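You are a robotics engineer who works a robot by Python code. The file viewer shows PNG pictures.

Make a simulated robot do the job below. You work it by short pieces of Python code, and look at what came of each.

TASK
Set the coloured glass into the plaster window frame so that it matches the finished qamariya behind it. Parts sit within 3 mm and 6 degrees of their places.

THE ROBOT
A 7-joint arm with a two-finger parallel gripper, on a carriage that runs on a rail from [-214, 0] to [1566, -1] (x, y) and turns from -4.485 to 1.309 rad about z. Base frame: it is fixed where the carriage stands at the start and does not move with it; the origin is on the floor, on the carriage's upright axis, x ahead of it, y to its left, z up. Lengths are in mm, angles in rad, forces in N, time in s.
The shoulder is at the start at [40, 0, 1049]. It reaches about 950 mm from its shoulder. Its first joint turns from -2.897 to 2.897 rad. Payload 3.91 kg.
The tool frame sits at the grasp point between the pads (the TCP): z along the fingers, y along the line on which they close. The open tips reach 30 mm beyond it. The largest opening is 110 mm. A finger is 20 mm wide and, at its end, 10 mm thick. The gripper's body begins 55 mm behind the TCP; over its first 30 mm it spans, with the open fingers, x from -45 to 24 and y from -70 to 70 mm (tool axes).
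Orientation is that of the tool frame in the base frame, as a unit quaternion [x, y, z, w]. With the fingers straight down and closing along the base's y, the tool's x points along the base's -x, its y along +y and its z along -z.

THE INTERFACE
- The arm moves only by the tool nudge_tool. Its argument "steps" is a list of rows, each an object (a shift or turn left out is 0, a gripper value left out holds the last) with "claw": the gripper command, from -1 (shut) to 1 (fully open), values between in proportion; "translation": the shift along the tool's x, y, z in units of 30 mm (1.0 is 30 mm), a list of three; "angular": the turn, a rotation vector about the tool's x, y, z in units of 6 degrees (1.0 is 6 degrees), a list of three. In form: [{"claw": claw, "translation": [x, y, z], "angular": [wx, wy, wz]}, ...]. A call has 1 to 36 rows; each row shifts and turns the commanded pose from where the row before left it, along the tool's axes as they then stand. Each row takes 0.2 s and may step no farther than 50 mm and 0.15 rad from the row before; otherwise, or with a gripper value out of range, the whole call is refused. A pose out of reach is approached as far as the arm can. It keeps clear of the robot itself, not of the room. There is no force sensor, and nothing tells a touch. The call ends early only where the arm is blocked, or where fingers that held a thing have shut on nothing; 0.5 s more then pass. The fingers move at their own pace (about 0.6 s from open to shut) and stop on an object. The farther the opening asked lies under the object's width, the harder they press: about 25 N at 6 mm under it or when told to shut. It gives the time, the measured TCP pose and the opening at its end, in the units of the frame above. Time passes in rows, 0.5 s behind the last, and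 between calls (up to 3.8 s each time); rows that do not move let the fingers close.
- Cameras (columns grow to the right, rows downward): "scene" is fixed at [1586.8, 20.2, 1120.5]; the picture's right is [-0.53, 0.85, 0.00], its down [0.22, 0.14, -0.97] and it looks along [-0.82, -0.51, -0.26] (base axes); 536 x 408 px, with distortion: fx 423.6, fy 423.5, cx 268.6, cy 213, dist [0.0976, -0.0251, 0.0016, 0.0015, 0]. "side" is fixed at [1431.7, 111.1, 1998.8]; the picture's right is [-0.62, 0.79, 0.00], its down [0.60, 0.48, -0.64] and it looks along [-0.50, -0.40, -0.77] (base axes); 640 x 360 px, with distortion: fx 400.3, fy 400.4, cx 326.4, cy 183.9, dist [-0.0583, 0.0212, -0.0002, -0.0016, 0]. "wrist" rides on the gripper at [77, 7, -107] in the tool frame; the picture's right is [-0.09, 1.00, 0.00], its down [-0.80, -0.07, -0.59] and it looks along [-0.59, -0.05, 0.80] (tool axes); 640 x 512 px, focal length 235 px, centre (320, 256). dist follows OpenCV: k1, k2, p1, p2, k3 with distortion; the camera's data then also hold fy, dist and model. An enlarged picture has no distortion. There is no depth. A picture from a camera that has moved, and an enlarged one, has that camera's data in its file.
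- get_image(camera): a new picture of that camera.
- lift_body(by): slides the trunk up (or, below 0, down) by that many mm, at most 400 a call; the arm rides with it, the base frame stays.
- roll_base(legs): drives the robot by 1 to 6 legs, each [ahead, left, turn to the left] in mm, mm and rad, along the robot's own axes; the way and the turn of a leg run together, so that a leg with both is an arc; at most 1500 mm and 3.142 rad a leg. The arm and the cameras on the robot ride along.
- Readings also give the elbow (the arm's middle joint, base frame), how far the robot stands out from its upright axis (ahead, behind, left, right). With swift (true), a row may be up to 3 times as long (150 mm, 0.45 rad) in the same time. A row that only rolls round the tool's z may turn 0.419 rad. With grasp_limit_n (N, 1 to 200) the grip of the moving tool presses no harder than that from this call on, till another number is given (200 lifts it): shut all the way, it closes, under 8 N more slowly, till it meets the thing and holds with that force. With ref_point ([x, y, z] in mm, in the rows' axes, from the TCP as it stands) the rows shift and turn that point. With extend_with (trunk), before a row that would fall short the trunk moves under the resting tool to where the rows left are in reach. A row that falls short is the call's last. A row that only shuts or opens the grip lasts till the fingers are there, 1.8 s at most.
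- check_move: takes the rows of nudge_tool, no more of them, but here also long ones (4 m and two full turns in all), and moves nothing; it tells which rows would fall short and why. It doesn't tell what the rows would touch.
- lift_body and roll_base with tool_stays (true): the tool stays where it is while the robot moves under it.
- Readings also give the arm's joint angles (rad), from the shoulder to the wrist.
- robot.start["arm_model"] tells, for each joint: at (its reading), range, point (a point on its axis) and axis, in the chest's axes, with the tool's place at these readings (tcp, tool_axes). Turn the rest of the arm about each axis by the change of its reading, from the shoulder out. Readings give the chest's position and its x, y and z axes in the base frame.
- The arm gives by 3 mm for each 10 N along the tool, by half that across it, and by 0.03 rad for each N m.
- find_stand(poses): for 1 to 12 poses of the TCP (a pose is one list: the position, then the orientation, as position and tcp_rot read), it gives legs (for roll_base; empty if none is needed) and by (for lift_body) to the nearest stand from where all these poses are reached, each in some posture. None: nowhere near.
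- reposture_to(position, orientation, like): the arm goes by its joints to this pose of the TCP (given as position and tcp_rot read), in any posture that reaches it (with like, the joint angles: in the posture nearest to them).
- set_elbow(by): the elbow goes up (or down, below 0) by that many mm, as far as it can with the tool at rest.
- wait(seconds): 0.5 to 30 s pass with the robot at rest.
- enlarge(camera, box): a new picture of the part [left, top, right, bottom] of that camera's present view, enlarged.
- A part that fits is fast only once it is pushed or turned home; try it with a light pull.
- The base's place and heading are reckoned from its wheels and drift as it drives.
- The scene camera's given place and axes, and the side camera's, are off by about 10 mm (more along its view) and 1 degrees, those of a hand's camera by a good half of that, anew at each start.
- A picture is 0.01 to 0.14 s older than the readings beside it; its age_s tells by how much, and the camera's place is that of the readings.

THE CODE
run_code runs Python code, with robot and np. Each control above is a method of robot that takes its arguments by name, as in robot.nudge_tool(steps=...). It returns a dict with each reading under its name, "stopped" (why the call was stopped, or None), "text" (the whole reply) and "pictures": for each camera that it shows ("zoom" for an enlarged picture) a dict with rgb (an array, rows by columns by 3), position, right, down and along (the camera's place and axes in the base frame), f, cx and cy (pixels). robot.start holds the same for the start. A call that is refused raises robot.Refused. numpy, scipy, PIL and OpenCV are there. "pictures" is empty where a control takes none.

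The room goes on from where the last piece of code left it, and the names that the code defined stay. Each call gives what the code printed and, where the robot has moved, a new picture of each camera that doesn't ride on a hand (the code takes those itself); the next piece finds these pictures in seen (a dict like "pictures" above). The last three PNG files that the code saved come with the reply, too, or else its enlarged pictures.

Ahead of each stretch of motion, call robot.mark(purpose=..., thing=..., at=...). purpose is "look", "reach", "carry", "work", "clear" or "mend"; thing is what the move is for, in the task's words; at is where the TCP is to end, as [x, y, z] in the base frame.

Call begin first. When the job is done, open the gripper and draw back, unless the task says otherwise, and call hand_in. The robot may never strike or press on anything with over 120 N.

Request:
begin()

```text
The code runs in /workdir/runs/start0.
clock: 0.0
position: [45.3, -548.5, 1085.3]
tcp_rot: [0.0, 1.0, -0.001, 0.0]
gripper_width: 109.8
joint angles: [1.267, 0.471, -0.417, 1.473, 0.195, 1.237, -1.709]
elbow: [86.3, -198.0, 1372.5]
trunk travel left (down, up): [-494.0, 96.0]
robot x, y, heading: [2.8, -0.1, 0.004]
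stands out: [1776.0, 424.0, 220.0, 619.0]
chest position: [0.3, -0.4, 1049.2]
chest axes: [[1.0, 0.0, 0.0], [0.0, 1.0, 0.0], [0.0, 0.0, 1.0]]
at 0 s; pictures: scene, side
```

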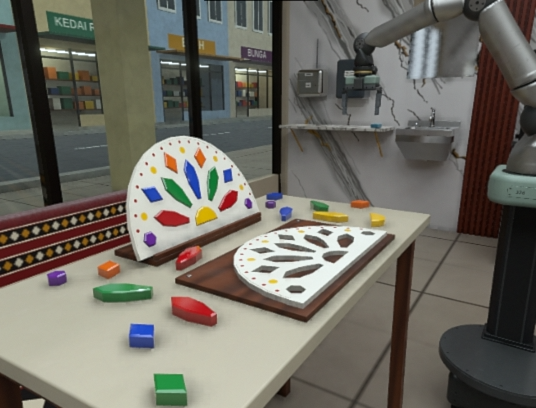

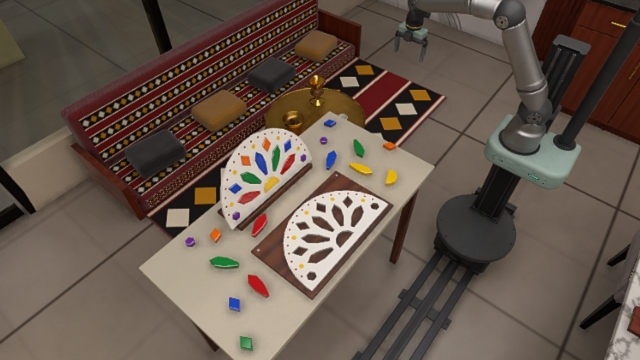

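```python
import numpy as np, cv2, os, json
from PIL import Image
print(robot.start.keys())
print(robot.start['text'])
print(robot.start['arm_model'])
for k,v in robot.start['pictures'].items():
    print(k,{a:b for a,b in v.items() if a!='rgb'})
z1=robot.enlarge(camera='side',box=[200,110,340,240])
z2=robot.enlarge(camera='side',box=[245,160,405,305])
z3=robot.enlarge(camera='scene',box=[110,125,280,275])
print(z1['text'])
print({a:b for a,b in z1['pictures']['zoom'].items() if a!='rgb'}, z1['pictures']['zoom']['rgb'].shape)
```

```text
dict_keys(['stopped', 'text', 'clock', 'position', 'tcp_rot', 'gripper_width', 'joint angles', 'elbow', 'trunk travel left (down, up)', 'robot x, y, heading', 'stands out', 'chest position', 'chest axes', 'pictures', 'arm_model'])
clock: 0.0
position: [45.3, -548.5, 1085.3]
tcp_rot: [0.0, 1.0, -0.001, 0.0]
gripper_width: 109.8
joint angles: [1.267, 0.471, -0.417, 1.473, 0.195, 1.237, -1.709]
elbow: [86.3, -198.0, 1372.5]
trunk travel left (down, up): [-494.0, 96.0]
robot x, y, heading: [2.8, -0.1, 0.004]
stands out: [1776.0, 424.0, 220.0, 619.0]
chest position: [0.3, -0.4, 1049.2]
chest axes: [[1.0, 0.0, 0.0], [0.0, 1.0, 0.0], [0.0, 0.0, 1.0]]
{'at': [1.26693, 0.47072, -0.41766, 1.47358, 0.196, 1.23796, -1.70868], 'range': [[-2.86234, 2.86234], [-1.46608, 2.05949], [-2.56563, 2.56563], [0.03491, 2.56563], [-2.86234, 2.86234], [-2.00713, 2.00713], [-3.00197, 3.00197]], 'point': [[40.0, 0.0, -160.0], [40.0, 0.0, 0.0], [55.5, -49.3, 101.6], [86.1, -198.4, 323.0], [76.8, -319.3, 320.5], [45.1, -548.5, 240.7], [45.1, -548.6, 170.7]], 'axis': [[0.0, 0.0, -1.0], [0.9542, 0.2991, 0.0], [0.1357, -0.4327, 0.8913], [0.9803, -0.0716, -0.184], [-0.1296, -0.9364, -0.3261], [0.9906, -0.1371, 0.0001], [0.0, -0.0007, -1.0]], 'slides': [False, False, False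, False, False, False, False], 'tcp': [45.1, -548.7, 35.7], 'tool_axes': [[-1.0, -0.0004, 0.0], [-0.0004, 1.0, -0.0007], [0.0, -0.0007, -1.0]]}
scene {'position': array([1586.8,   20.2, 1120.5]), 'right': array([-0.5258,  0.8506,  0.    ]), 'down': array([ 0.2218,  0.1371, -0.9654]), 'along': array([-0.8212, -0.5076, -0.2608]), 'f': 423.6, 'cx': 268.6, 'cy': 213.0, 'fy': 423.5, 'dist': array([ 0.0976, -0.0251,  0.0016,  0.0015,  0.    ]), 'model': 'radial', 'age_s': 0.094}
wrist {'position': array([ -33.1, -540.7, 1191.6]), 'right': array([ 8.700e-02,  9.963e-01, -7.000e-04]), 'down': array([ 0.8013, -0.0695,  0.5943]), 'along': array([ 0.5919, -0.0523, -0.8042]), 'f': 235.1, 'cx': 320.0, 'cy': 256.0, 'age_s': 0.037}
side {'position': array([1431.7,  111.1, 1998.8]), 'right': array([-0.6194,  0.7851,  0.    ]), 'down': array([ 0.6045,  0.477 , -0.638 ]), 'along': array([-0.5009, -0.3952, -0.77  ]), 'f': 400.3, 'cx': 326.4, 'cy': 183.9, 'fy': 400.4, 'dist': array([-0.0583,  0.0212, -0.0002, -0.0016,  0.    ]), 'model': 'radial', 'age_s': 0.066}
2.74 times; it has an f, cx and cy of its own
{'position': array([1431.7,  111.1, 1998.8]), 'right': array([-0.6194,  0.7851,  0.    ]), 'down': array([ 0.6045,  0.477 , -0.638 ]), 'along': array([-0.5009, -0.3952, -0.77  ]), 'f': 1097.3, 'cx': 475.4, 'cy': 203.6, 'age_s': 0.066} (358, 640, 3)
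at 0 s; pictures: 002_zoom.png, 003_zoom.png, 004_zoom.png
```

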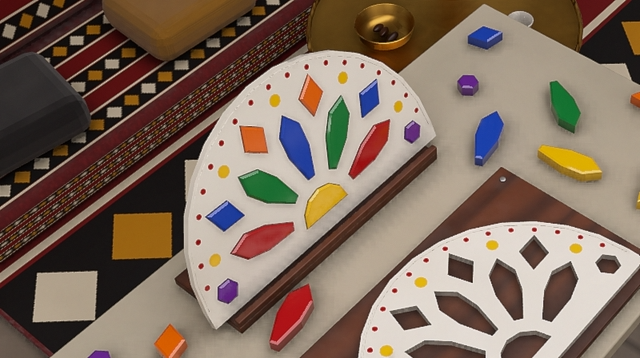

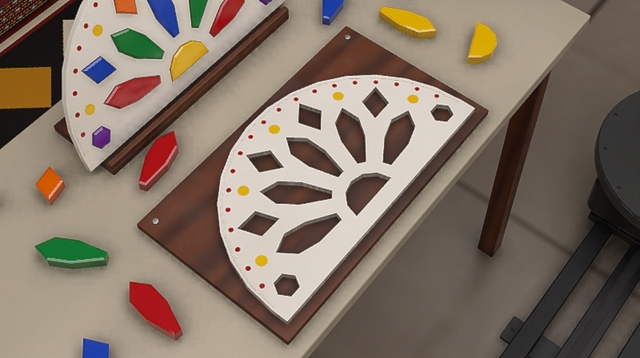

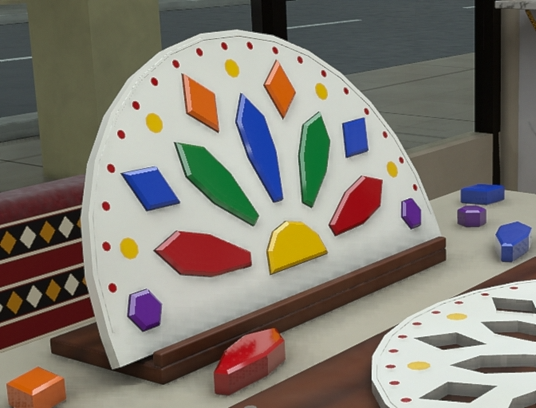

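```python
def save(img,name): Image.fromarray(np.ascontiguousarray(img).astype(np.uint8)).save(name)
a=robot.enlarge(camera='side',box=[175,205,285,360])['pictures']['zoom']
b=robot.enlarge(camera='side',box=[310,112,417,192])['pictures']['zoom']
w=robot.get_image(camera='wrist')['pictures']['wrist']
save(a['rgb'],'a.png');save(b['rgb'],'b.png');save(w['rgb'],'w.png')
```

```text
at 0 s; pictures: a.png, b.png, w.png
```

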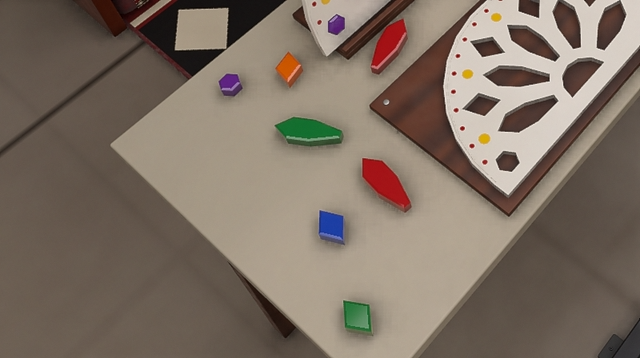

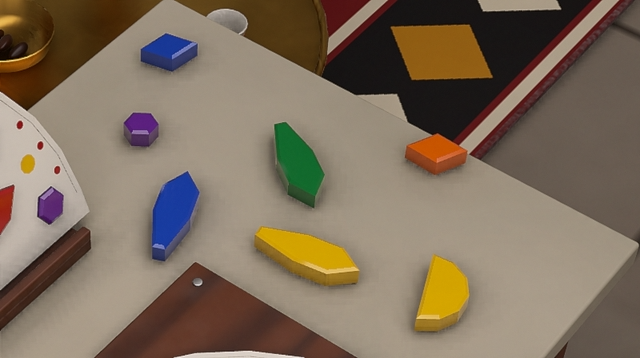

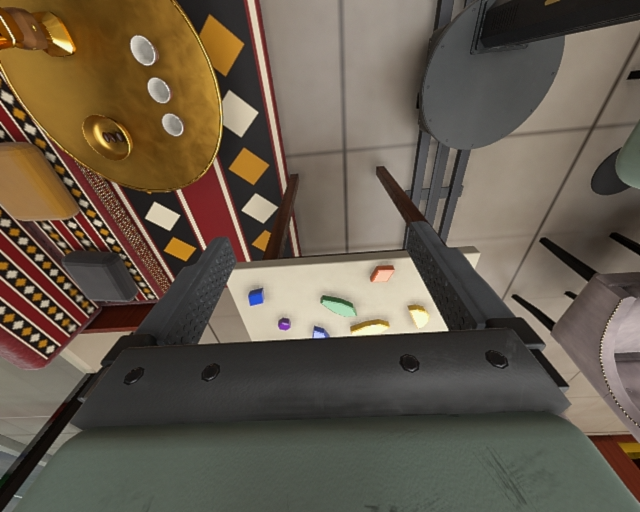

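```python
from scipy.spatial.transform import Rotation as Rot
from scipy.optimize import least_squares
def camR(c):
    M=np.array([c['right'],c['down'],c['along']],float).T
    U,_,Vt=np.linalg.svd(M); return U@Vt
def ray(c,u,v):
    if 'dist' in c and c.get('dist') is not None:
        K=np.array([[c['f'],0,c['cx']],[0,c.get('fy',c['f']),c['cy']],[0,0,1]])
        p=cv2.undistortPoints(np.array([[[u,v]]],float),K,np.array(c['dist']))[0,0]
    else: p=[(u-c['cx'])/c['f'],(v-c['cy'])/c['f']]
    d=camR(c)@np.array([p[0],p[1],1]); return np.array(c['position'],float),d/np.linalg.norm(d)
def onz(c,u,v,z):
    o,d=ray(c,u,v); return o+d*(z-o[2])/d[2]
def tri(obs):
    A=np.zeros((3,3));B=np.zeros(3);rs=[ray(*o) for o in obs]
    for o,d in rs:
        P=np.eye(3)-np.outer(d,d);A+=P;B+=P@o
    X=np.linalg.solve(A,B)
    return X,[float(np.linalg.norm(np.cross(X-o,d))) for o,d in rs]
def proj(c,X):
    X=np.atleast_2d(X);p=(X-np.array(c['position']))@camR(c)
    x=p[:,0]/p[:,2];y=p[:,1]/p[:,2]
    if c.get('dist') is not None:
        k1,k2,p1,p2,k3=c['dist'];r=x*x+y*y;s=1+k1*r+k2*r*r+k3*r**3
        x,y=x*s+2*p1*x*y+p2*(r+2*x*x),y*s+p1*(r+2*y*y)+2*p2*x*y
    return np.c_[c['f']*x+c['cx'],c.get('fy',c['f'])*y+c['cy']]
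np.set_printoptions(precision=2,suppress=True,linewidth=160)
def zoom(cam,box): return robot.enlarge(camera=cam,box=[float(x) for x in box])['pictures']['zoom']
s1=zoom('scene',[255,170,435,245])
s2=zoom('scene',[30,240,250,408])
s3=zoom('scene',[170,195,400,330])
save(s1['rgb'],'a.png');save(s2['rgb'],'b.png');save(s3['rgb'],'c.png')
```

```text
at 0 s; pictures: a.png, b.png, c.png
```

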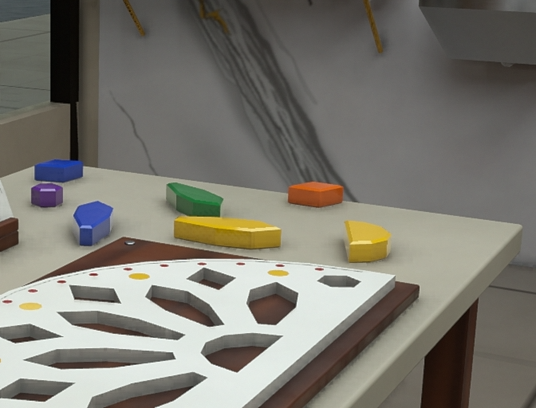

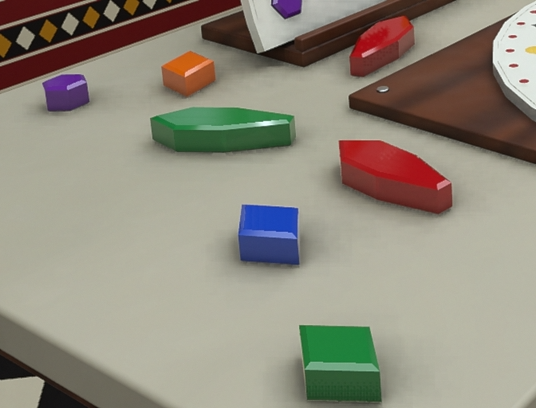

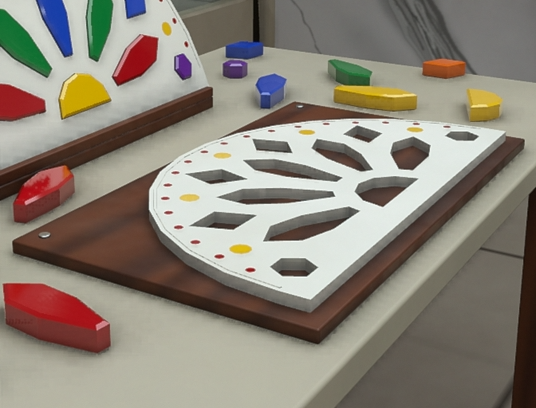

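```python
Z2=z2['pictures']['zoom']
pairs={'screwA':((155,221),(44.5,234.5)),'screwB':((348,37),(300,104.5)),
'y1':((262,260.5),(240.5,249)),'y2':((243.5,190.5),(189.5,197.5)),'y3':((274.5,129),(222,155.5)),'y4':((338,96),(307,132)),'y5':((413,99),(414.5,129.5)),
'boardc':((137.5,226),(12.5,240)),'boardc2':((288,338.5),(320,332)),'plc':((287,320),(311,298.5)),'plc2':((475.5,106.5),(504.5,130.5))}
for k,(p,q) in pairs.items():
    print(k,*tri([(Z2,*p),(s3,*q)]))
print('tablecorner',tri([(b,638,244),(s1,522,224),(w,477,246)]))
print('orange',tri([(b,436,150),(s1,316,187),(w,382,272)]))
print('purple',tri([(b,141,123),(s1,47,187),(w,284,323)]))
print('purple2',tri([(a,230.5,81.5),(s2,66,81)]))
print('bluedia',tri([(a,331.5,224),(s2,269,219)]))
```

```text
screwA [1024.44 -508.48  792.84] [1.516758560020798, 1.5167585600211433]
screwB [ 590.27 -500.72  798.85] [0.647844917030407, 0.647844917030303]
y1 [ 981.89 -346.74  802.14] [1.8009033722709844, 1.800903372271122]
y2 [ 914.49 -439.24  802.98] [1.552315562905853, 1.5523155629060592]
y3 [ 805.57 -473.81  803.54] [1.1336225826313584, 1.1336225826309234]
y4 [ 698.93 -436.12  805.31] [1.543738391469161, 1.543738391468826]
y5 [ 633.19 -342.68  805.91] [1.359118805116856, 1.3591188051168763]
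boardc [1045.54 -522.9   792.42] [0.8064273125846547, 0.8064273125847601]
boardc2 [1040.15 -251.    786.95] [3.9395354587754814, 3.9395354587755023]
plc [1026.64 -264.28  802.19] [3.1320351316591126, 3.1320351316590003]
plc2 [ 586.28 -260.59  805.74] [0.925069651590452, 0.9250696515902432]
tablecorner (array([ 279.19, -224.72,  775.25]), [4.298486102163858, 7.918246879562308, 5.682496261795981])
orange (array([ 313.05, -428.99,  797.42]), [3.6721086349566656, 5.464485346567741, 5.39658857382815])
purple (array([ 460.57, -672.33,  800.16]), [4.635945758750254, 3.3115092798329777, 6.542205540737707])
purple2 (array([1148.93, -721.31,  796.4 ]), [0.45226190397882976, 0.45226190397861415])
bluedia (array([1209.5 , -431.11,  794.99]), [1.2533993373739534, 1.2533993373732604])
at 0 s; pictures: none, as the robot has not moved
```

```python
def ortho(c,x0,x1,y0,y1,z,s):
    xs=np.arange(x0,x1,1/s);ys=np.arange(y1,y0,-1/s)
    X,Y=np.meshgrid(xs,ys);P=np.c_[X.ravel(),Y.ravel(),np.full(X.size,z)]
    uv=proj(c,P).astype(np.float32)
    mx=uv[:,0].reshape(X.shape);my=uv[:,1].reshape(X.shape)
    h,w_=c['rgb'].shape[:2]
    m=(mx>1)&(mx<w_-2)&(my>1)&(my<h-2)
    return cv2.remap(np.ascontiguousarray(c['rgb']),mx,my,cv2.INTER_CUBIC),m
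tiles=[]
for v0 in range(105,360,50):
    for u0 in range(135,440,90):
        v=min(v0,300)
        tiles.append(zoom('side',[u0,v,u0+106,v+60]))
acc=None
for t in tiles:
    im,m=ortho(t,240,1400,-850,-190,800,1.3)
    if acc is None: acc=np.zeros_like(im)
    acc[m]=im[m]
for x in range(300,1400,100):
    cv2.putText(acc,str(x),(int((x-240)*1.3)-15,12),0,0.45,(255,255,0),1);cv2.line(acc,(int((x-240)*1.3),14),(int((x-240)*1.3),24),(255,255,0))
for y in range(-800,-190,100):
    cv2.putText(acc,str(y),(0,int((-190-y)*1.3)+4),0,0.45,(255,255,0),1)
save(acc,'map.png')
```

```text
at 0 s; pictures: map.png
```

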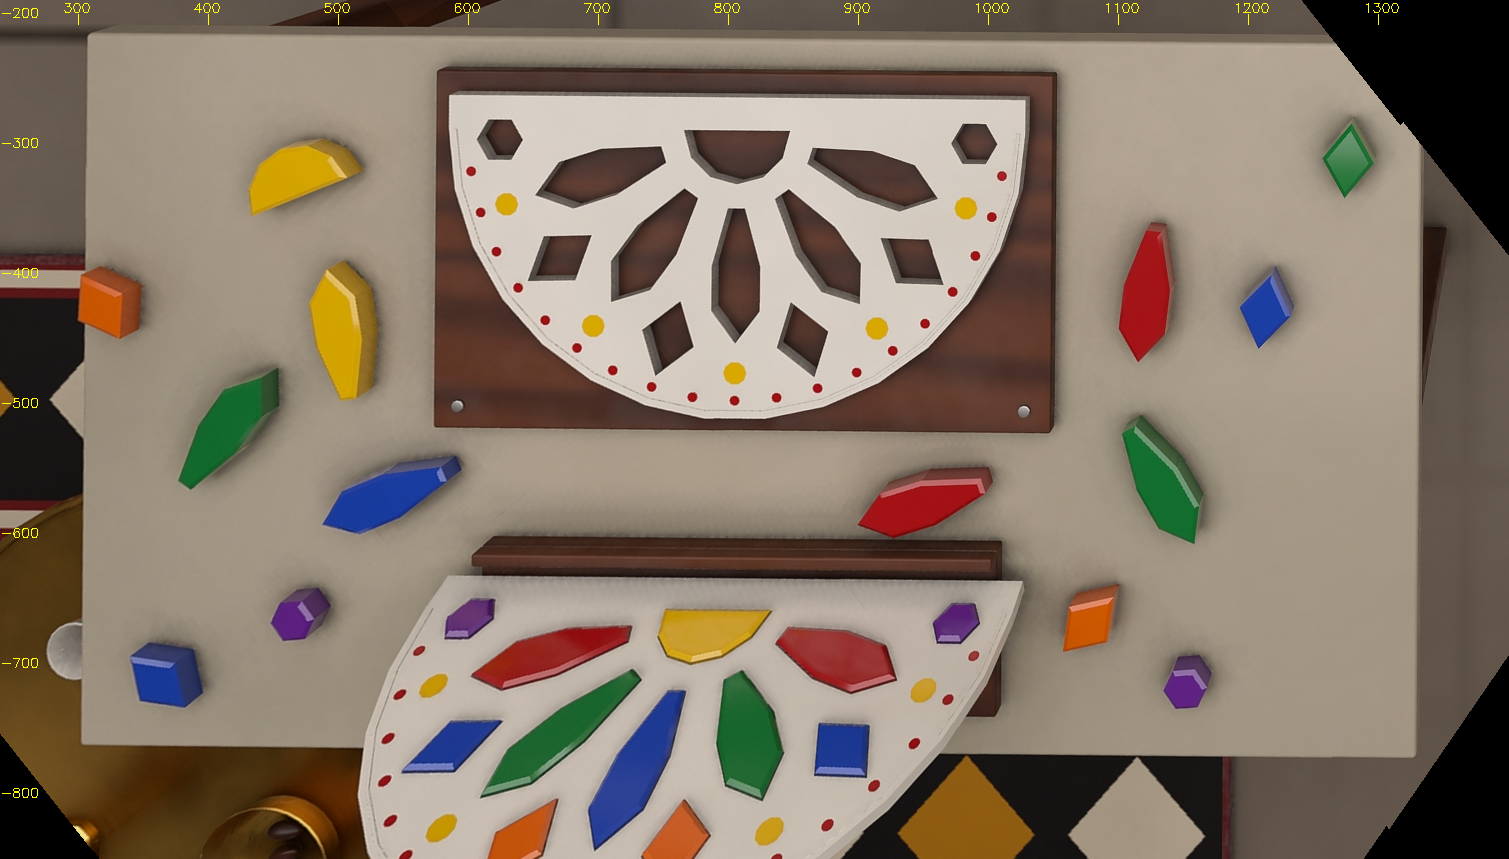

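```python
g1=zoom('scene',[310,25,420,125])
g2=zoom('side',[375,0,455,65])
g3=zoom('scene',[400,110,536,260])
save(g1['rgb'],'a.png');save(g2['rgb'],'b.png');save(g3['rgb'],'c.png')
print(proj(g1,[45.3,-548.5,1085.3]),proj(g2,[45.3,-548.5,1085.3]),g1['f'],g2['f'])
```

```text
[[241.86 334.38]] [[278.85 262.91]] 1761.8 2124.8
at 0 s; pictures: a.png, b.png, c.png
```

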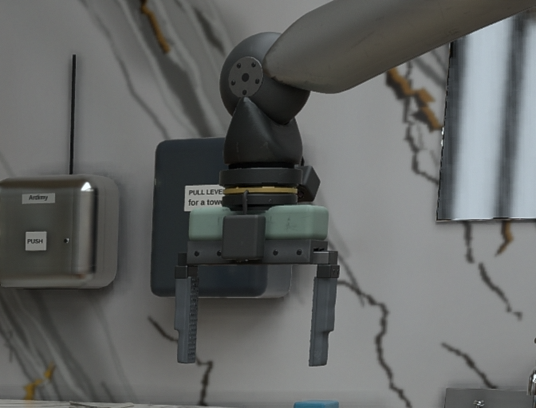

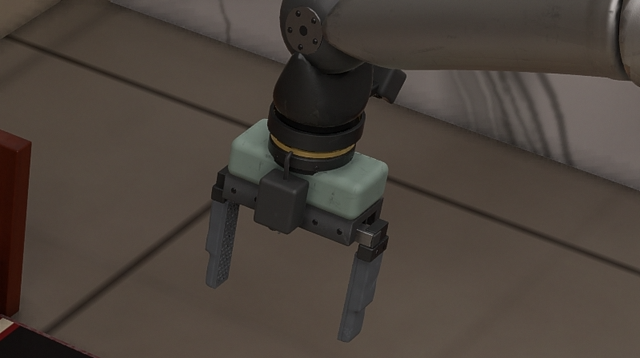

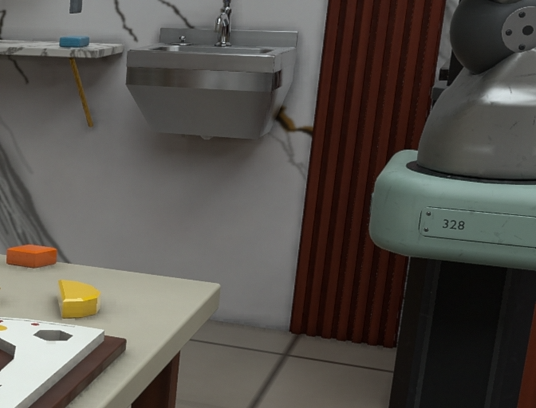

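```python
Z1=z1['pictures']['zoom'];Z3=z3['pictures']['zoom']
pairs={'y1':((215,259.5),(128.5,248.5)),'y2':((223.5,171.5),(154,122.5)),'y3':((274.5,101),(232,68.5)),'y4':((343,77.5),(321.5,91.5)),'y5':((398.5,106),(392,170)),'corner':((217,329),(113,369)),
'ledge':((240.5,323),(162,358)),'ledge2':((437,148),(445,238)),'ledgeb':((242,334),(162,383))}
for k,(p,q) in pairs.items():
    print(k,*tri([(Z1,*p),(Z3,*q)]))
def quat(yaw):
    # yaw: heading of tool x axis in base frame, fingers down
    c,s=np.cos(yaw),np.sin(yaw)
    M=np.array([[c,s,0],[s,-c,0],[0,0,-1]]).T
    return Rot.from_matrix(M).as_quat()
print(quat(np.pi))
L=[(318,-428),(472,-330),(412,-525),(537,-575),(466,-670),(362,-715),(625,-298),(807,-305),(805,-402),(754,-450)]
Rr=[(950,-580),(1120,-418),(1212,-430),(1132,-565),(1076,-672),(1150,-720),(989,-300),(702,-325),(857,-451)]
for S in (L,Rr):
    print(robot.find_stand(poses=[[x,y,820,*quat(np.pi)] for x,y in S])['text'])
```

```text
y1 [ 979.5  -668.63  875.7 ] [0.044583069576860576, 0.044583069576997474]
y2 [ 913.33 -700.82  963.85] [0.12882224383784388, 0.12882224383785656]
y3 [ 805.58 -711.78  997.06] [0.0219433216506228, 0.021943321650602185]
y4 [ 695.92 -697.78  964.41] [0.14491952111327688, 0.14491952111320094]
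y5 [ 628.02 -663.16  877.62] [0.10306804703130928, 0.10306804703104562]
corner [1024.71 -641.48  794.71] [2.309919008615608, 2.3099190086158137]
ledge [ 999.58 -618.65  800.33] [0.3565159051628324, 0.35651590516312315]
ledge2 [ 608.48 -610.57  807.61] [0.16031482344086995, 0.16031482344075879]
ledgeb [1003.73 -616.03  781.69] [0.2809875608660039, 0.28098756086646326]
[0. 1. 0. 0.]
legs: [[300.6, -0.2, 0.0], [0.0, 0.0, -0.262]]
by: 0.0
legs: [[1050.0, -0.6, 0.0], [0.0, 0.0, -0.524]]
by: 0.0
at 0 s; pictures: scene, side
```

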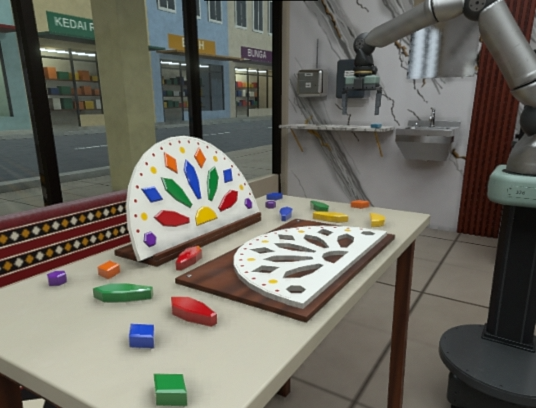

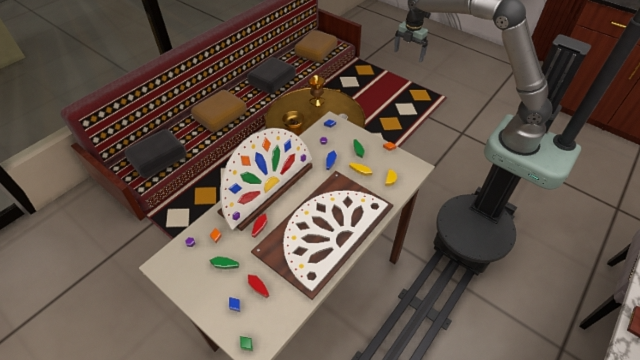

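```python
def mosaic(tiles,x0,x1,y0,y1,z,s):
    acc=None
    for t in tiles:
        im,m=ortho(t,x0,x1,y0,y1,z,s)
        if acc is None: acc=np.zeros(im.shape,float);n=np.zeros(m.shape)
        acc[m]+=im[m];n+=m
    return (acc/np.maximum(n,1)[...,None]).astype(np.uint8)
ft=[t for t in tiles if ortho(t,575,1045,-525,-250,804,0.2)[1].any()]
F=mosaic(ft,575,1045,-525,-250,804,3.3)
save(F,'map.png');print(len(ft),tiles[0]['f'])
```

```text
6 2352.2
at 0 s; pictures: map.png
```

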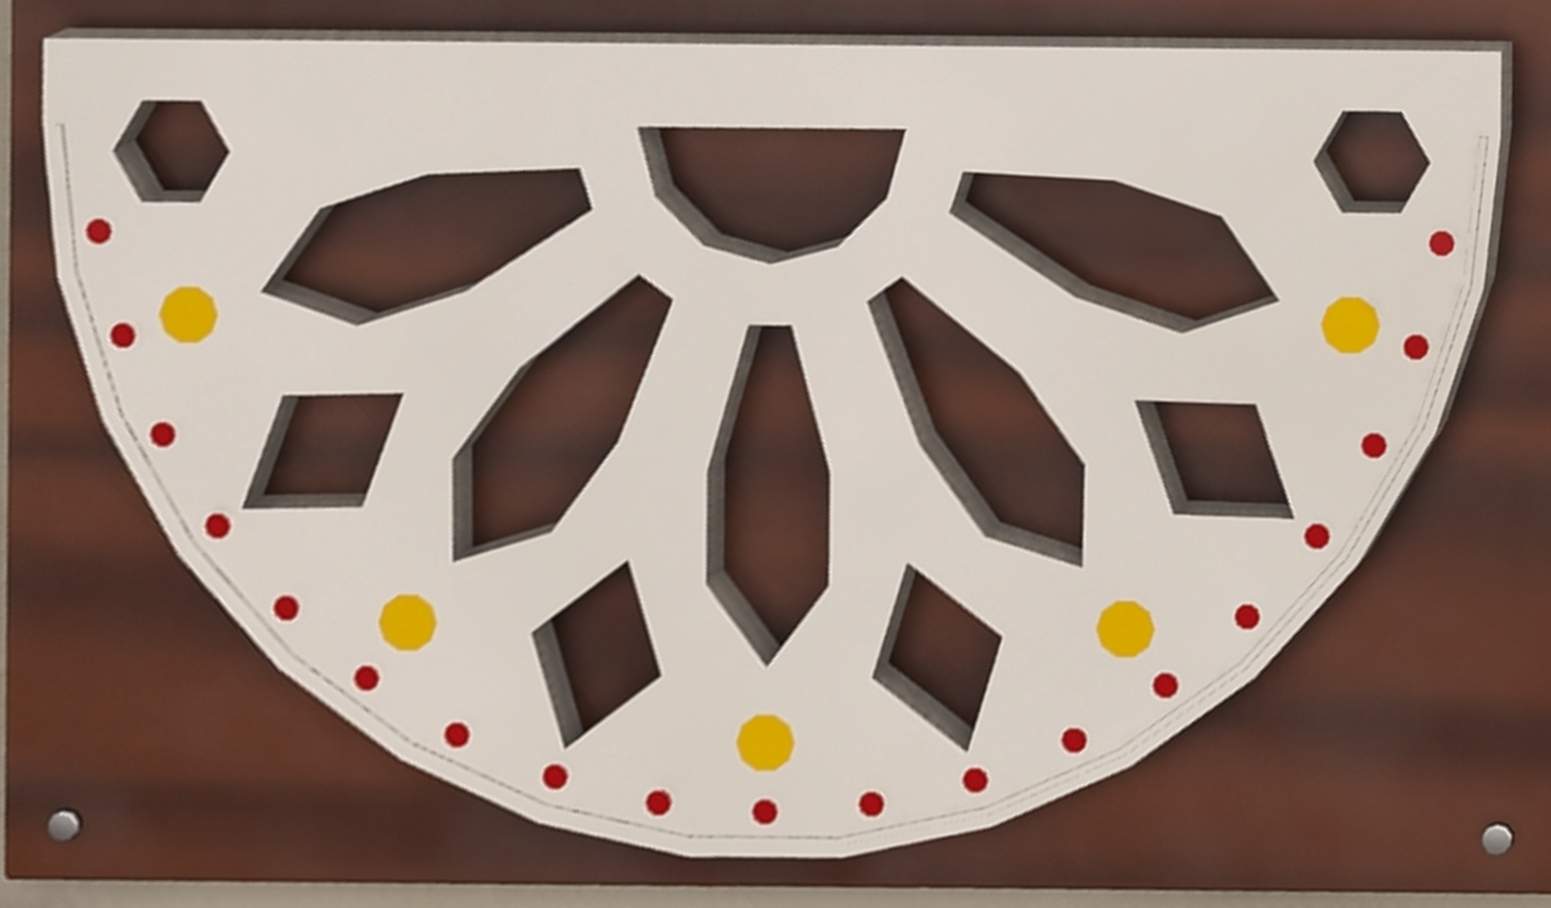

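```python
from scipy import ndimage as ndi
S=3.3
def px2w(p): p=np.atleast_2d(p); return np.c_[575+p[:,0]/S,-250-p[:,1]/S]
def blob(img,p,r):
    # centroid of a coloured dot on white using blue channel
    x,y=int(round(p[0])),int(round(p[1]));r=int(r)
    sub=img[y-r:y+r+1,x-r:x+r+1,2].astype(float)
    yy,xx=np.mgrid[-r:r+1,-r:r+1];rr=np.hypot(xx,yy)
    bg=np.median(sub[(rr>r*0.85)&(rr<=r)]);fg=np.median(sub[rr<r*0.3])
    wv=np.clip(((bg-sub)/(bg-fg)-0.2)/0.6,0,1)*(rr<=r)
    return np.array([x+(wv*xx).sum()/wv.sum(),y+(wv*yy).sum()/wv.sum()])
yd=[(188,314),(408,622),(765,742),(1125,628),(1350,324)]
rd=[(98,230),(122,335),(162,434),(217,525),(286,607),(366,677),(456,734),(555,776),(658,802),(764,812),(871,804),(975,780),(1074,740),(1165,685),(1247,616),(1316,536),(1373,445),(1415,347),(1441,243)]
YD=px2w([blob(F,p,40) for p in yd]);RD=px2w([blob(F,p,19) for p in rd])
ya=np.radians(-162+36*np.arange(5));ra=np.radians(-171+9*np.arange(19))
def H_of(p): return np.array([[p[0],p[1],p[2]],[p[3],p[4],p[5]],[p[6]*1e-4,p[7]*1e-4,1]])
def apH(H,P): Q=np.c_[P,np.ones(len(P))]@H.T; return Q[:,:2]/Q[:,2:]
def circ(r,a): return r*np.c_[np.cos(a),np.sin(a)]
def res(p): return np.r_[(apH(H_of(p),circ(p[8],ya))-YD).ravel(),(apH(H_of(p),circ(206,ra))-RD).ravel()]
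r=least_squares(res,[1,0,808,0,1,-289,0,0,185]);print(r.x,np.abs(r.fun).max(),r.fun.std())
Hs=H_of(r.x);Hi=np.linalg.inv(Hs);RY=r.x[8]
print(apH(Hs,np.array([[0,0],[100,0],[0,-100],[-100,0]])))
holes_px={'hexL':[(114,150),(143,100),(201,100),(230,151),(201,202),(143,202)],
'hexR':[(1314,161),(1343,111),(1401,111),(1430,162),(1401,213),(1343,212)],
'half':[(638,127),(906,129),(887,199),(838,246),(771,264),(704,245),(655,196)],
'redL':[(580,168),(592,209),(467,291),(358,325),(262,291),(320,209),(429,174)],
'greenL':[(639,274),(673,300),(619,440),(551,532),(453,561),(453,459),(521,367)],
'blueP':[(749,325),(792,325),(830,470),(829,584),(767,665),(706,583),(708,469)],
'greenR':[(867,301),(902,277),(1018,372),(1085,464),(1083,566),(985,535),(919,442)],
'redR':[(950,212),(963,172),(1114,181),(1222,216),(1279,300),(1182,333),(1073,296)],
'blueL':[(403,393),(363,506),(243,508),(283,395)],
'orangeL':[(628,561),(662,675),(565,748),(531,633)],
'orangeR':[(907,563),(1003,636),(967,751),(872,678)],
'blueR':[(1135,400),(1256,404),(1294,518),(1173,514)]}
def refine_poly(G,poly,w=6):
    poly=np.array(poly,float);n=len(poly);lines=[]
    c=poly.mean(0)
    for i in range(n):
        p,q=poly[i],poly[(i+1)%n];d=(q-p)/np.linalg.norm(q-p);nn=np.array([d[1],-d[0]])
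        if nn@(p-c)<0: nn=-nn
        pts=[]
        for t in np.linspace(.15,.85,15):
            o=p+t*(q-p);ss=np.arange(-w,w+.01,.25)
            pr=ndi.map_coordinates(G,[o[1]+ss*nn[1],o[0]+ss*nn[0]],order=1)
            g=np.gradient(pr);g=np.clip(g-0.4*g.max(),0,None)
            pts.append(o+nn*(g*ss).sum()/g.sum())
        pts=np.array(pts);m=pts.mean(0);v=np.linalg.svd(pts-m)[2][1];lines.append((v,v@m))
    return np.array([np.linalg.solve([lines[i-1][0],lines[i][0]],[lines[i-1][1],lines[i][1]]) for i in range(n)])
G=F.astype(float).mean(2)
HM={k:apH(Hi,px2w(refine_poly(G,v))) for k,v in holes_px.items()}
hang={'hexL':-180,'hexR':0,'half':-90,'redL':-162,'greenL':-126,'blueP':-90,'greenR':-54,'redR':-18,'blueL':-144,'orangeL':-108,'orangeR':-72,'blueR':-36}
def R2(a): return np.array([[np.cos(a),-np.sin(a)],[np.sin(a),np.cos(a)]])
for k,v in HM.items(): print(k,(v@R2(np.radians(hang[k]))).round(2).tolist())
```

```text
[   1.      0.01  808.62   -0.01    1.   -289.49    0.01   -0.03  185.1 ] 0.09226052981773591 0.037295201282504416
[[ 808.62 -289.49]
 [ 908.63 -290.4 ]
 [ 807.66 -389.71]
 [ 708.6  -288.58]]
hexL [[199.44, 7.82], [190.56, -7.46], [172.87, -7.43], [164.1, 7.84], [172.9, 23.17], [190.62, 23.24]]
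hexR [[164.25, -7.81], [173.13, 7.57], [190.77, 7.5], [199.71, -7.9], [190.84, -23.19], [173.08, -23.15]]
half [[-0.87, -40.63], [-0.85, 40.73], [20.06, 35.13], [34.9, 20.34], [40.33, 0.09], [34.92, -20.11], [20.25, -34.97]]
redL [[58.83, -6.61], [58.89, 6.34], [103.21, 18.54], [137.38, 18.47], [162.18, -0.1], [137.44, -18.61], [103.45, -18.78]]
greenL [[58.79, -6.48], [58.78, 6.45], [103.17, 18.63], [137.36, 18.63], [162.13, 0.02], [137.22, -18.62], [103.57, -18.58]]
blueP [[58.81, -6.36], [58.88, 6.54], [103.19, 18.72], [137.31, 18.73], [162.15, 0.11], [137.39, -18.44], [103.04, -18.46]]
greenR [[58.81, -6.38], [58.95, 6.6], [103.18, 18.73], [137.49, 18.6], [162.28, 0.12], [137.37, -18.57], [102.91, -18.39]]
redR [[59.04, -6.38], [59.01, 6.68], [103.16, 18.76], [137.54, 18.77], [162.35, 0.07], [137.39, -18.6], [103.13, -18.43]]
blueL [[136.86, -0.09], [166.99, 20.69], [197.03, -0.01], [167.04, -20.69]]
orangeL [[136.89, 0.1], [166.88, 20.72], [197.04, 0.13], [167.07, -20.72]]
orangeR [[136.91, 0.16], [167.11, 20.86], [197.2, 0.17], [166.94, -20.48]]
blueR [[136.94, -0.01], [167.17, 20.82], [197.13, 0.1], [167.19, -20.67]]
at 0 s; pictures: none, as the robot has not moved
```

```python
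e1=zoom('scene',[120,340,209,408]);e2=zoom('scene',[125,285,225,355]);e3=zoom('scene',[40,240,160,320])
save(cv2.resize(e1['rgb'],None,fx=2,fy=2,interpolation=cv2.INTER_CUBIC),'a.png');save(cv2.resize(e2['rgb'],None,fx=2,fy=2,interpolation=cv2.INTER_CUBIC),'b.png');save(cv2.resize(e3['rgb'],None,fx=2,fy=2,interpolation=cv2.INTER_CUBIC),'c.png')
```

```text
at 0 s; pictures: a.png, b.png, c.png
```

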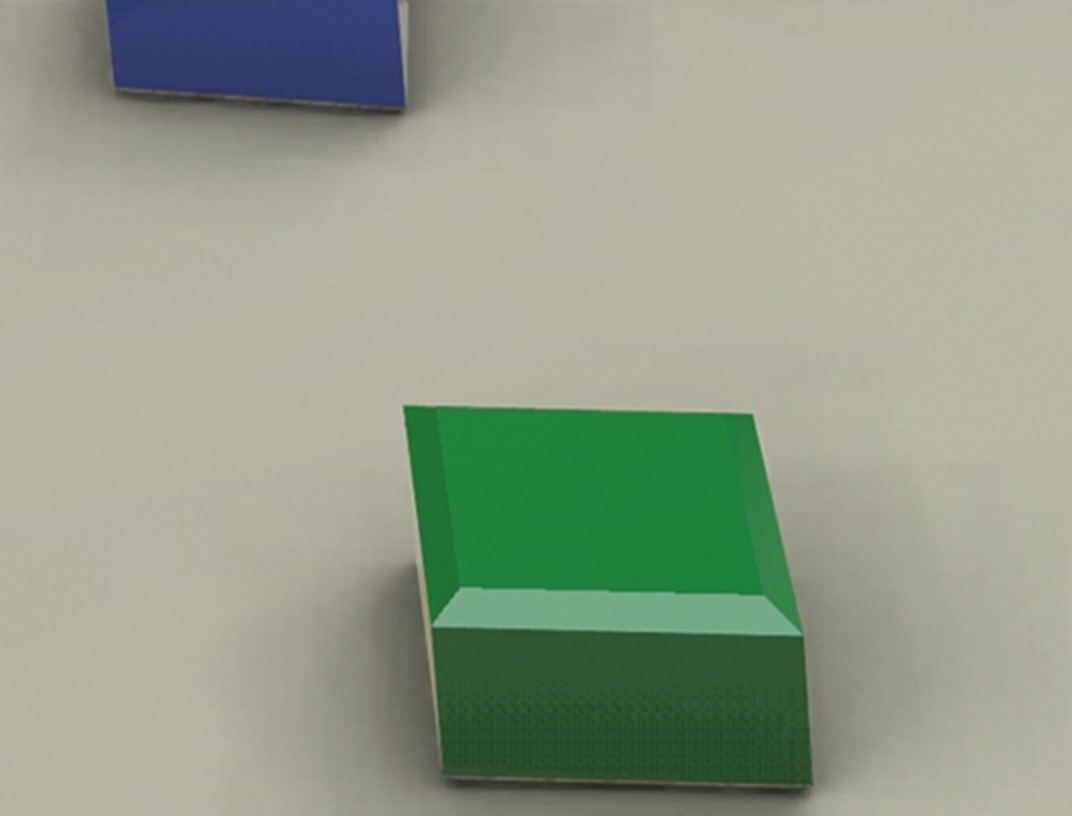

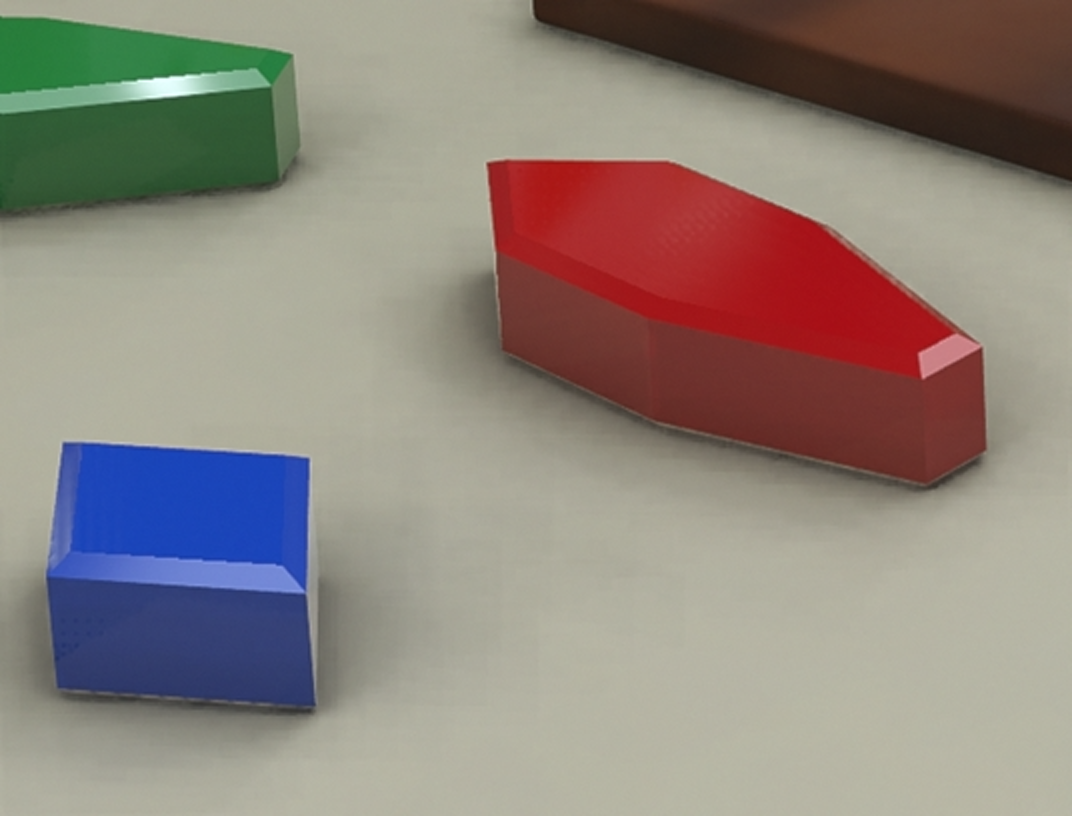

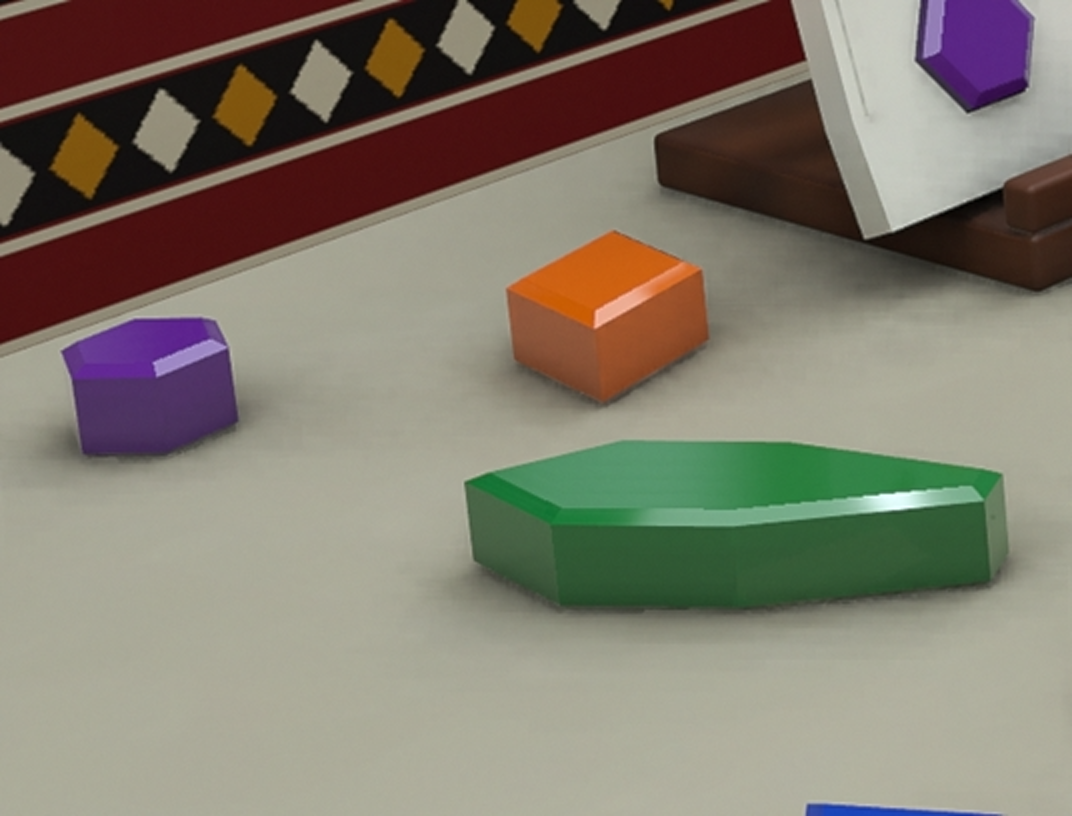

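```python
DOTS=np.r_[np.c_[circ(185.1,ya),np.full(5,0.2)],np.c_[circ(206,ra),np.full(19,0.2)]];DR=np.r_[[8.7]*5,[3.7]*19]
def Tm(R,t): T=np.eye(4);T[:3,:3]=R;T[:3,3]=t;return T
def T6(p): return Tm(Rot.from_rotvec(p[3:6]).as_matrix(),p[:3])
def ap(T,P): return np.atleast_2d(P)@T[:3,:3].T+T[:3,3]
def camT(c): return Tm(camR(c),c['position'])
def withT(c,T):
    d=dict(c);d['position']=T[:3,3].copy();d['right'],d['down'],d['along']=T[:3,0].copy(),T[:3,1].copy(),T[:3,2].copy();return d
inv=np.linalg.inv
def Tz(x,y,z,a): return Tm(Rot.from_rotvec([0,0,a]).as_matrix(),[x,y,z])
TF0=Tz(808.62,-289.49,804,-0.0093)
def dots_in(c):
    # c: camera in frame coordinates; returns list (i,u,v)
    out=[]
    for i,(P,r) in enumerate(zip(DOTS,DR)):
        Q=P.copy();ok=True
        for it in range(3):
            h=r*1.5+(2.5 if it==0 else 0)
            im,m=ortho(c,Q[0]-h-1,Q[0]+h+1,Q[1]-h-1,Q[1]+h+1,Q[2],6)
            if not m.all(): ok=False;break
            f=im.astype(float);sat=(f[...,0]-f[...,2])
            yy,xx=np.mgrid[:im.shape[0],:im.shape[1]];X=Q[0]-h-1+xx/6;Y=Q[1]+h+1-yy/6;rr=np.hypot(X-Q[0],Y-Q[1])
            if it==0:
                wv=(sat>70)*(rr<h)*(f[...,0]>90)*1.0
            else:
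                bl=f[...,2] if i<5 else f.mean(2);ring=bl[(rr>r*1.3)&(rr<h)];bg=np.median(ring);fg=np.median(bl[rr<r*.5])
                if bg-fg<30 or np.percentile(ring,2)<bg-(bg-fg)*0.3 and it==2: ok=False;break
                wv=np.clip(((bg-bl)/(bg-fg)-.2)/.6,0,1)*(rr<r*1.35)
            A=wv.sum()/36/(np.pi*r*r)
            if A<0.2 or (it==2 and not 0.8<A<1.25): ok=False;break
            Q[0]=(wv*X).sum()/wv.sum();Q[1]=(wv*Y).sum()/wv.sum()
        if ok: out.append((i,*proj(c,Q)[0]))
    return out
def pnp(cs,T):
    for it in range(2):
        obs=[(c,np.array(dots_in(withT(c,T)))) for c in cs];obs=[o for o in obs if len(o[1])]
        f=lambda p:np.concatenate([(proj(withT(c,T@T6(p)),DOTS[o[:,0].astype(int)])-o[:,1:]).ravel() for c,o in obs])
        r=least_squares(f,np.zeros(6),x_scale=[1,1,1,.001,.001,.001],loss='soft_l1',f_scale=.3);T=T@T6(r.x)
    print('n',len(r.fun)//2,'rms',r.fun.std());return T
Tside=pnp(ft,inv(TF0)@camT(ft[0]))
# scene: start from hand-picked yellow dots
uv=np.array([(240.5,249),(189.5,197.5),(222,155.5),(307,132),(414.5,129.5)])
T=inv(TF0)@camT(s3)
r=least_squares(lambda p:np.r_[(proj(withT(s3,T@T6(p)),DOTS[:5])-uv).ravel(),p[:3]/20],np.zeros(6));T=T@T6(r.x)
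st=[zoom('scene',[u,v,u+89,v+68]) for u,v in [(228,245),(228,215),(300,210),(290,245)]]
Tscene=pnp(st,T)
print((TF0@Tside)[:3,3],(TF0@Tscene)[:3,3])
sc=lambda c:withT(c,Tscene); sd=lambda c:withT(c,Tside)
print(tri([(sd(Z2),155,221),(sc(s3),44.5,234.5)]),tri([(sd(Z2),137.5,226),(sc(s3),12.5,240)]))
k1=zoom('side',[200,295,306,355]);k2=zoom('side',[195,245,301,305])
save(cv2.resize(k1['rgb'],None,fx=2,fy=2,interpolation=cv2.INTER_CUBIC),'a.png');save(cv2.resize(k2['rgb'],None,fx=2,fy=2,interpolation=cv2.INTER_CUBIC),'b.png')
e4=zoom('scene',[260,260,349,328]);save(cv2.resize(e4['rgb'],None,fx=2,fy=2,interpolation=cv2.INTER_CUBIC),'c.png')
```

```text
n 27 rms 0.09973811662721797
Traceback (most recent call last):
  File "code11", line 45, in <module>
    Tscene=pnp(st,T)
  File "code11", line 37, in pnp
    r=least_squares(f,np.zeros(6),x_scale=[1,1,1,.001,.001,.001],loss='soft_l1',f_scale=.3);T=T@T6(r.x)
  File "code11", line 36, in <lambda>
    f=lambda p:np.concatenate([(proj(withT(c,T@T6(p)),DOTS[o[:,0].astype(int)])-o[:,1:]).ravel() for c,o in obs])
               ~~~~~~~~~~~~~~^^^^^^^^^^^^^^^^^^^^^^^^^^^^^^^^^^^^^^^^^^^^^^^^^^^^^^^^^^^^^^^^^^^^^^^^^^^^^^^^^^^^
ValueError: need at least one array to concatenate
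at 0 s; pictures: 045_zoom.png, 046_zoom.png, 047_zoom.png
```

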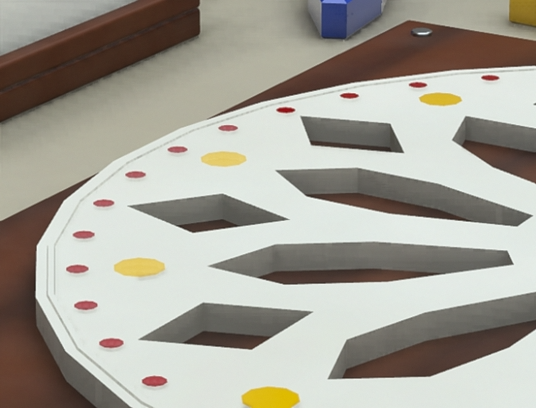

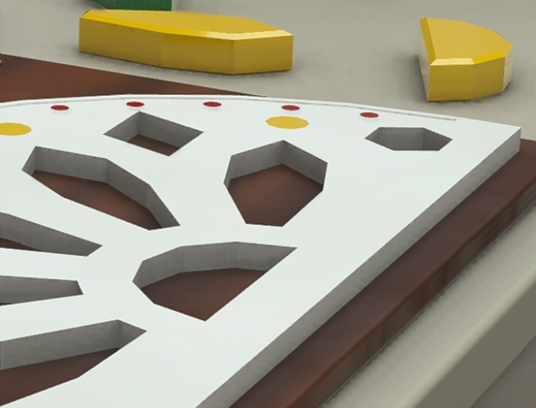

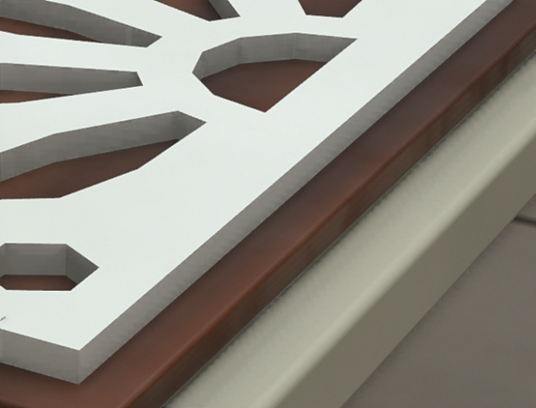

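```python
petalH=np.array([(58.87,-6.48),(103.2,-18.6),(137.38,-18.6),(162.22,0),(137.38,18.6),(103.2,18.6),(58.87,6.48)])
diaH=np.array([(136.9,0),(167.03,-20.7),(197.12,0),(167.03,20.7)])
hexH=circ(17.74,np.radians(np.arange(6)*60))
halfH=np.array([(-0.86,-40.68),(20.15,-35.05),(34.91,-20.22),(40.35,0),(34.91,20.22),(20.15,35.05),(-0.86,40.68)])
HOLE={}
for k,aa in hang.items():
    if k.startswith('hex'): HOLE[k]=hexH+[181.84*(1 if k=='hexR' else -1),-7.85]
    else: HOLE[k]=(halfH if k=='half' else diaH if k in('blueL','blueR','orangeL','orangeR') else petalH)@R2(np.radians(aa)).T
def edge_samples(poly,step=2.0,m=2.0):
    P=[];N=[];n=len(poly)
    for i in range(n):
        p,q=poly[i],poly[(i+1)%n];L=np.linalg.norm(q-p);d=(q-p)/L
        for t in np.arange(m,L-m+1e-6,step): P.append([*(p+t*d),0]);N.append([d[1],-d[0],0])
    return np.array(P),np.array(N)
HS={k:edge_samples(v) for k,v in HOLE.items()}
def frame_edges(c,w_mm,skip=()):
    # c in frame coords. returns 3D pts, image pts, image normals
    P=np.concatenate([HS[k][0] for k in HS if k not in skip]);N=np.concatenate([HS[k][1] for k in HS if k not in skip])
    front=((P-c['position'])@c['along'])>20;P=P[front];N=N[front]
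    D=np.c_[-N[:,1],N[:,0],N[:,2]]
    u=proj(c,P);t=proj(c,P+D*.1)-u;t/=np.linalg.norm(t,axis=1)[:,None];n=np.c_[t[:,1],-t[:,0]]
    k=((proj(c,P+N*.1)-u)*n).sum(1)*10;n*=np.sign(k)[:,None];k=np.abs(k)
    G=c['rgb'].astype(float).min(2);h,w_=G.shape;out=[]
    Sat=c['rgb'].astype(float).max(2)-G
    for i in range(len(P)):
        w=max(3.5,w_mm*k[i])
        if not(w+2<u[i,0]<w_-w-3 and w+2<u[i,1]<h-w-3): continue
        ss=np.arange(-w-1,w+1.01,.25);co=[u[i,1]+ss*n[i,1],u[i,0]+ss*n[i,0]]
        pr=ndi.map_coordinates(G,co,order=1);g=ndi.gaussian_filter1d(pr,3,order=1);j=g.argmax()
        if g[j]*4<8 or j<6 or j>len(ss)-7: continue
        lo=max(0,j-8);hi=min(len(ss),j+9);gg=np.clip(g[lo:hi]-.5*g[j],0,None);s=(gg*ss[lo:hi]).sum()/gg.sum()
        if pr[hi-1]<110: continue
        out.append([*P[i],*(u[i]+s*n[i]),*n[i],k[i]])
    return np.array(out).reshape(-1,8)
def fit_frame(cs,T,ws=(3,1.5,0.8),skip=(),verbose=True):
    for w in ws:
        obs=[(c,frame_edges(withT(c,T),w,skip)) for c in cs];obs=[o for o in obs if len(o[1])]
        f=lambda p:np.concatenate([((proj(withT(c,T@T6(p)),o[:,:3])-o[:,3:5])*o[:,5:7]).sum(1) for c,o in obs])
        r=least_squares(f,np.zeros(6),x_scale=[1,1,1,.001,.001,.001],loss='cauchy',f_scale=max(.4,w*.7));T=T@T6(r.x)
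    if verbose: print('frame fit n',len(r.fun),'mad',np.median(np.abs(r.fun)).round(3),'inl',(np.abs(r.fun)<.7).mean().round(2))
    return T,obs
Tside,_=fit_frame(ft,Tside)
T=inv(TF0)@camT(s3)
r=least_squares(lambda p:np.r_[(proj(withT(s3,T@T6(p)),DOTS[:5])-uv[::-1]).ravel(),p[:3]/20],np.zeros(6));T=T@T6(r.x)
Tscene,_=fit_frame(st,T)
print((TF0@Tside)[:3,3],(TF0@Tscene)[:3,3])
print(camT(ft[0])@inv(Tside));print(camT(st[0])@inv(Tscene))
sc=lambda c:withT(c,Tscene); sd=lambda c:withT(c,Tside)
print(tri([(sd(Z2),155,221),(sc(s3),44.5,234.5)]),tri([(sd(Z2),137.5,226),(sc(s3),12.5,240)]))
p=onz(sc(st[3]),80,349,0);print(p,[(z,proj(sc(st[3]),p+[0,0,-z])[0]) for z in (10,11,12)])
k1=zoom('side',[200,295,306,355]);k2=zoom('side',[195,245,301,305])
up=lambda im,f=2:cv2.resize(im,None,fx=f,fy=f,interpolation=cv2.INTER_CUBIC)
save(up(k1['rgb']),'a.png');save(up(k2['rgb']),'b.png')
e4=zoom('scene',[260,260,349,328]);save(up(e4['rgb']),'c.png')
```

```text
frame fit n 1499 mad 0.095 inl 1.0
frame fit n 1869 mad 0.09 inl 1.0
[1433.76  107.78 1996.36] [1583.3     9.06 1120.9 ]
[[   1.      0.01   -0.    809.58]
 [  -0.01    1.      0.   -288.85]
 [   0.     -0.      1.    805.76]
 [   0.      0.      0.      1.  ]]
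[[   1.      0.      0.    812.91]
 [  -0.      1.     -0.   -283.08]
 [  -0.      0.      1.    806.17]
 [   0.      0.      0.      1.  ]]
(array([ 219.33, -216.15,   -8.1 ]), [0.07862803653618068, 0.0786280365362493]) (array([ 240.56, -230.03,   -8.2 ]), [0.5398393483644559, 0.5398393483643658])
[220.12  26.     0.  ] [(10, array([ 79.28, 383.16])), (11, array([ 79.21, 386.56])), (12, array([ 79.14, 389.96]))]
at 0 s; pictures: a.png, b.png, c.png
```

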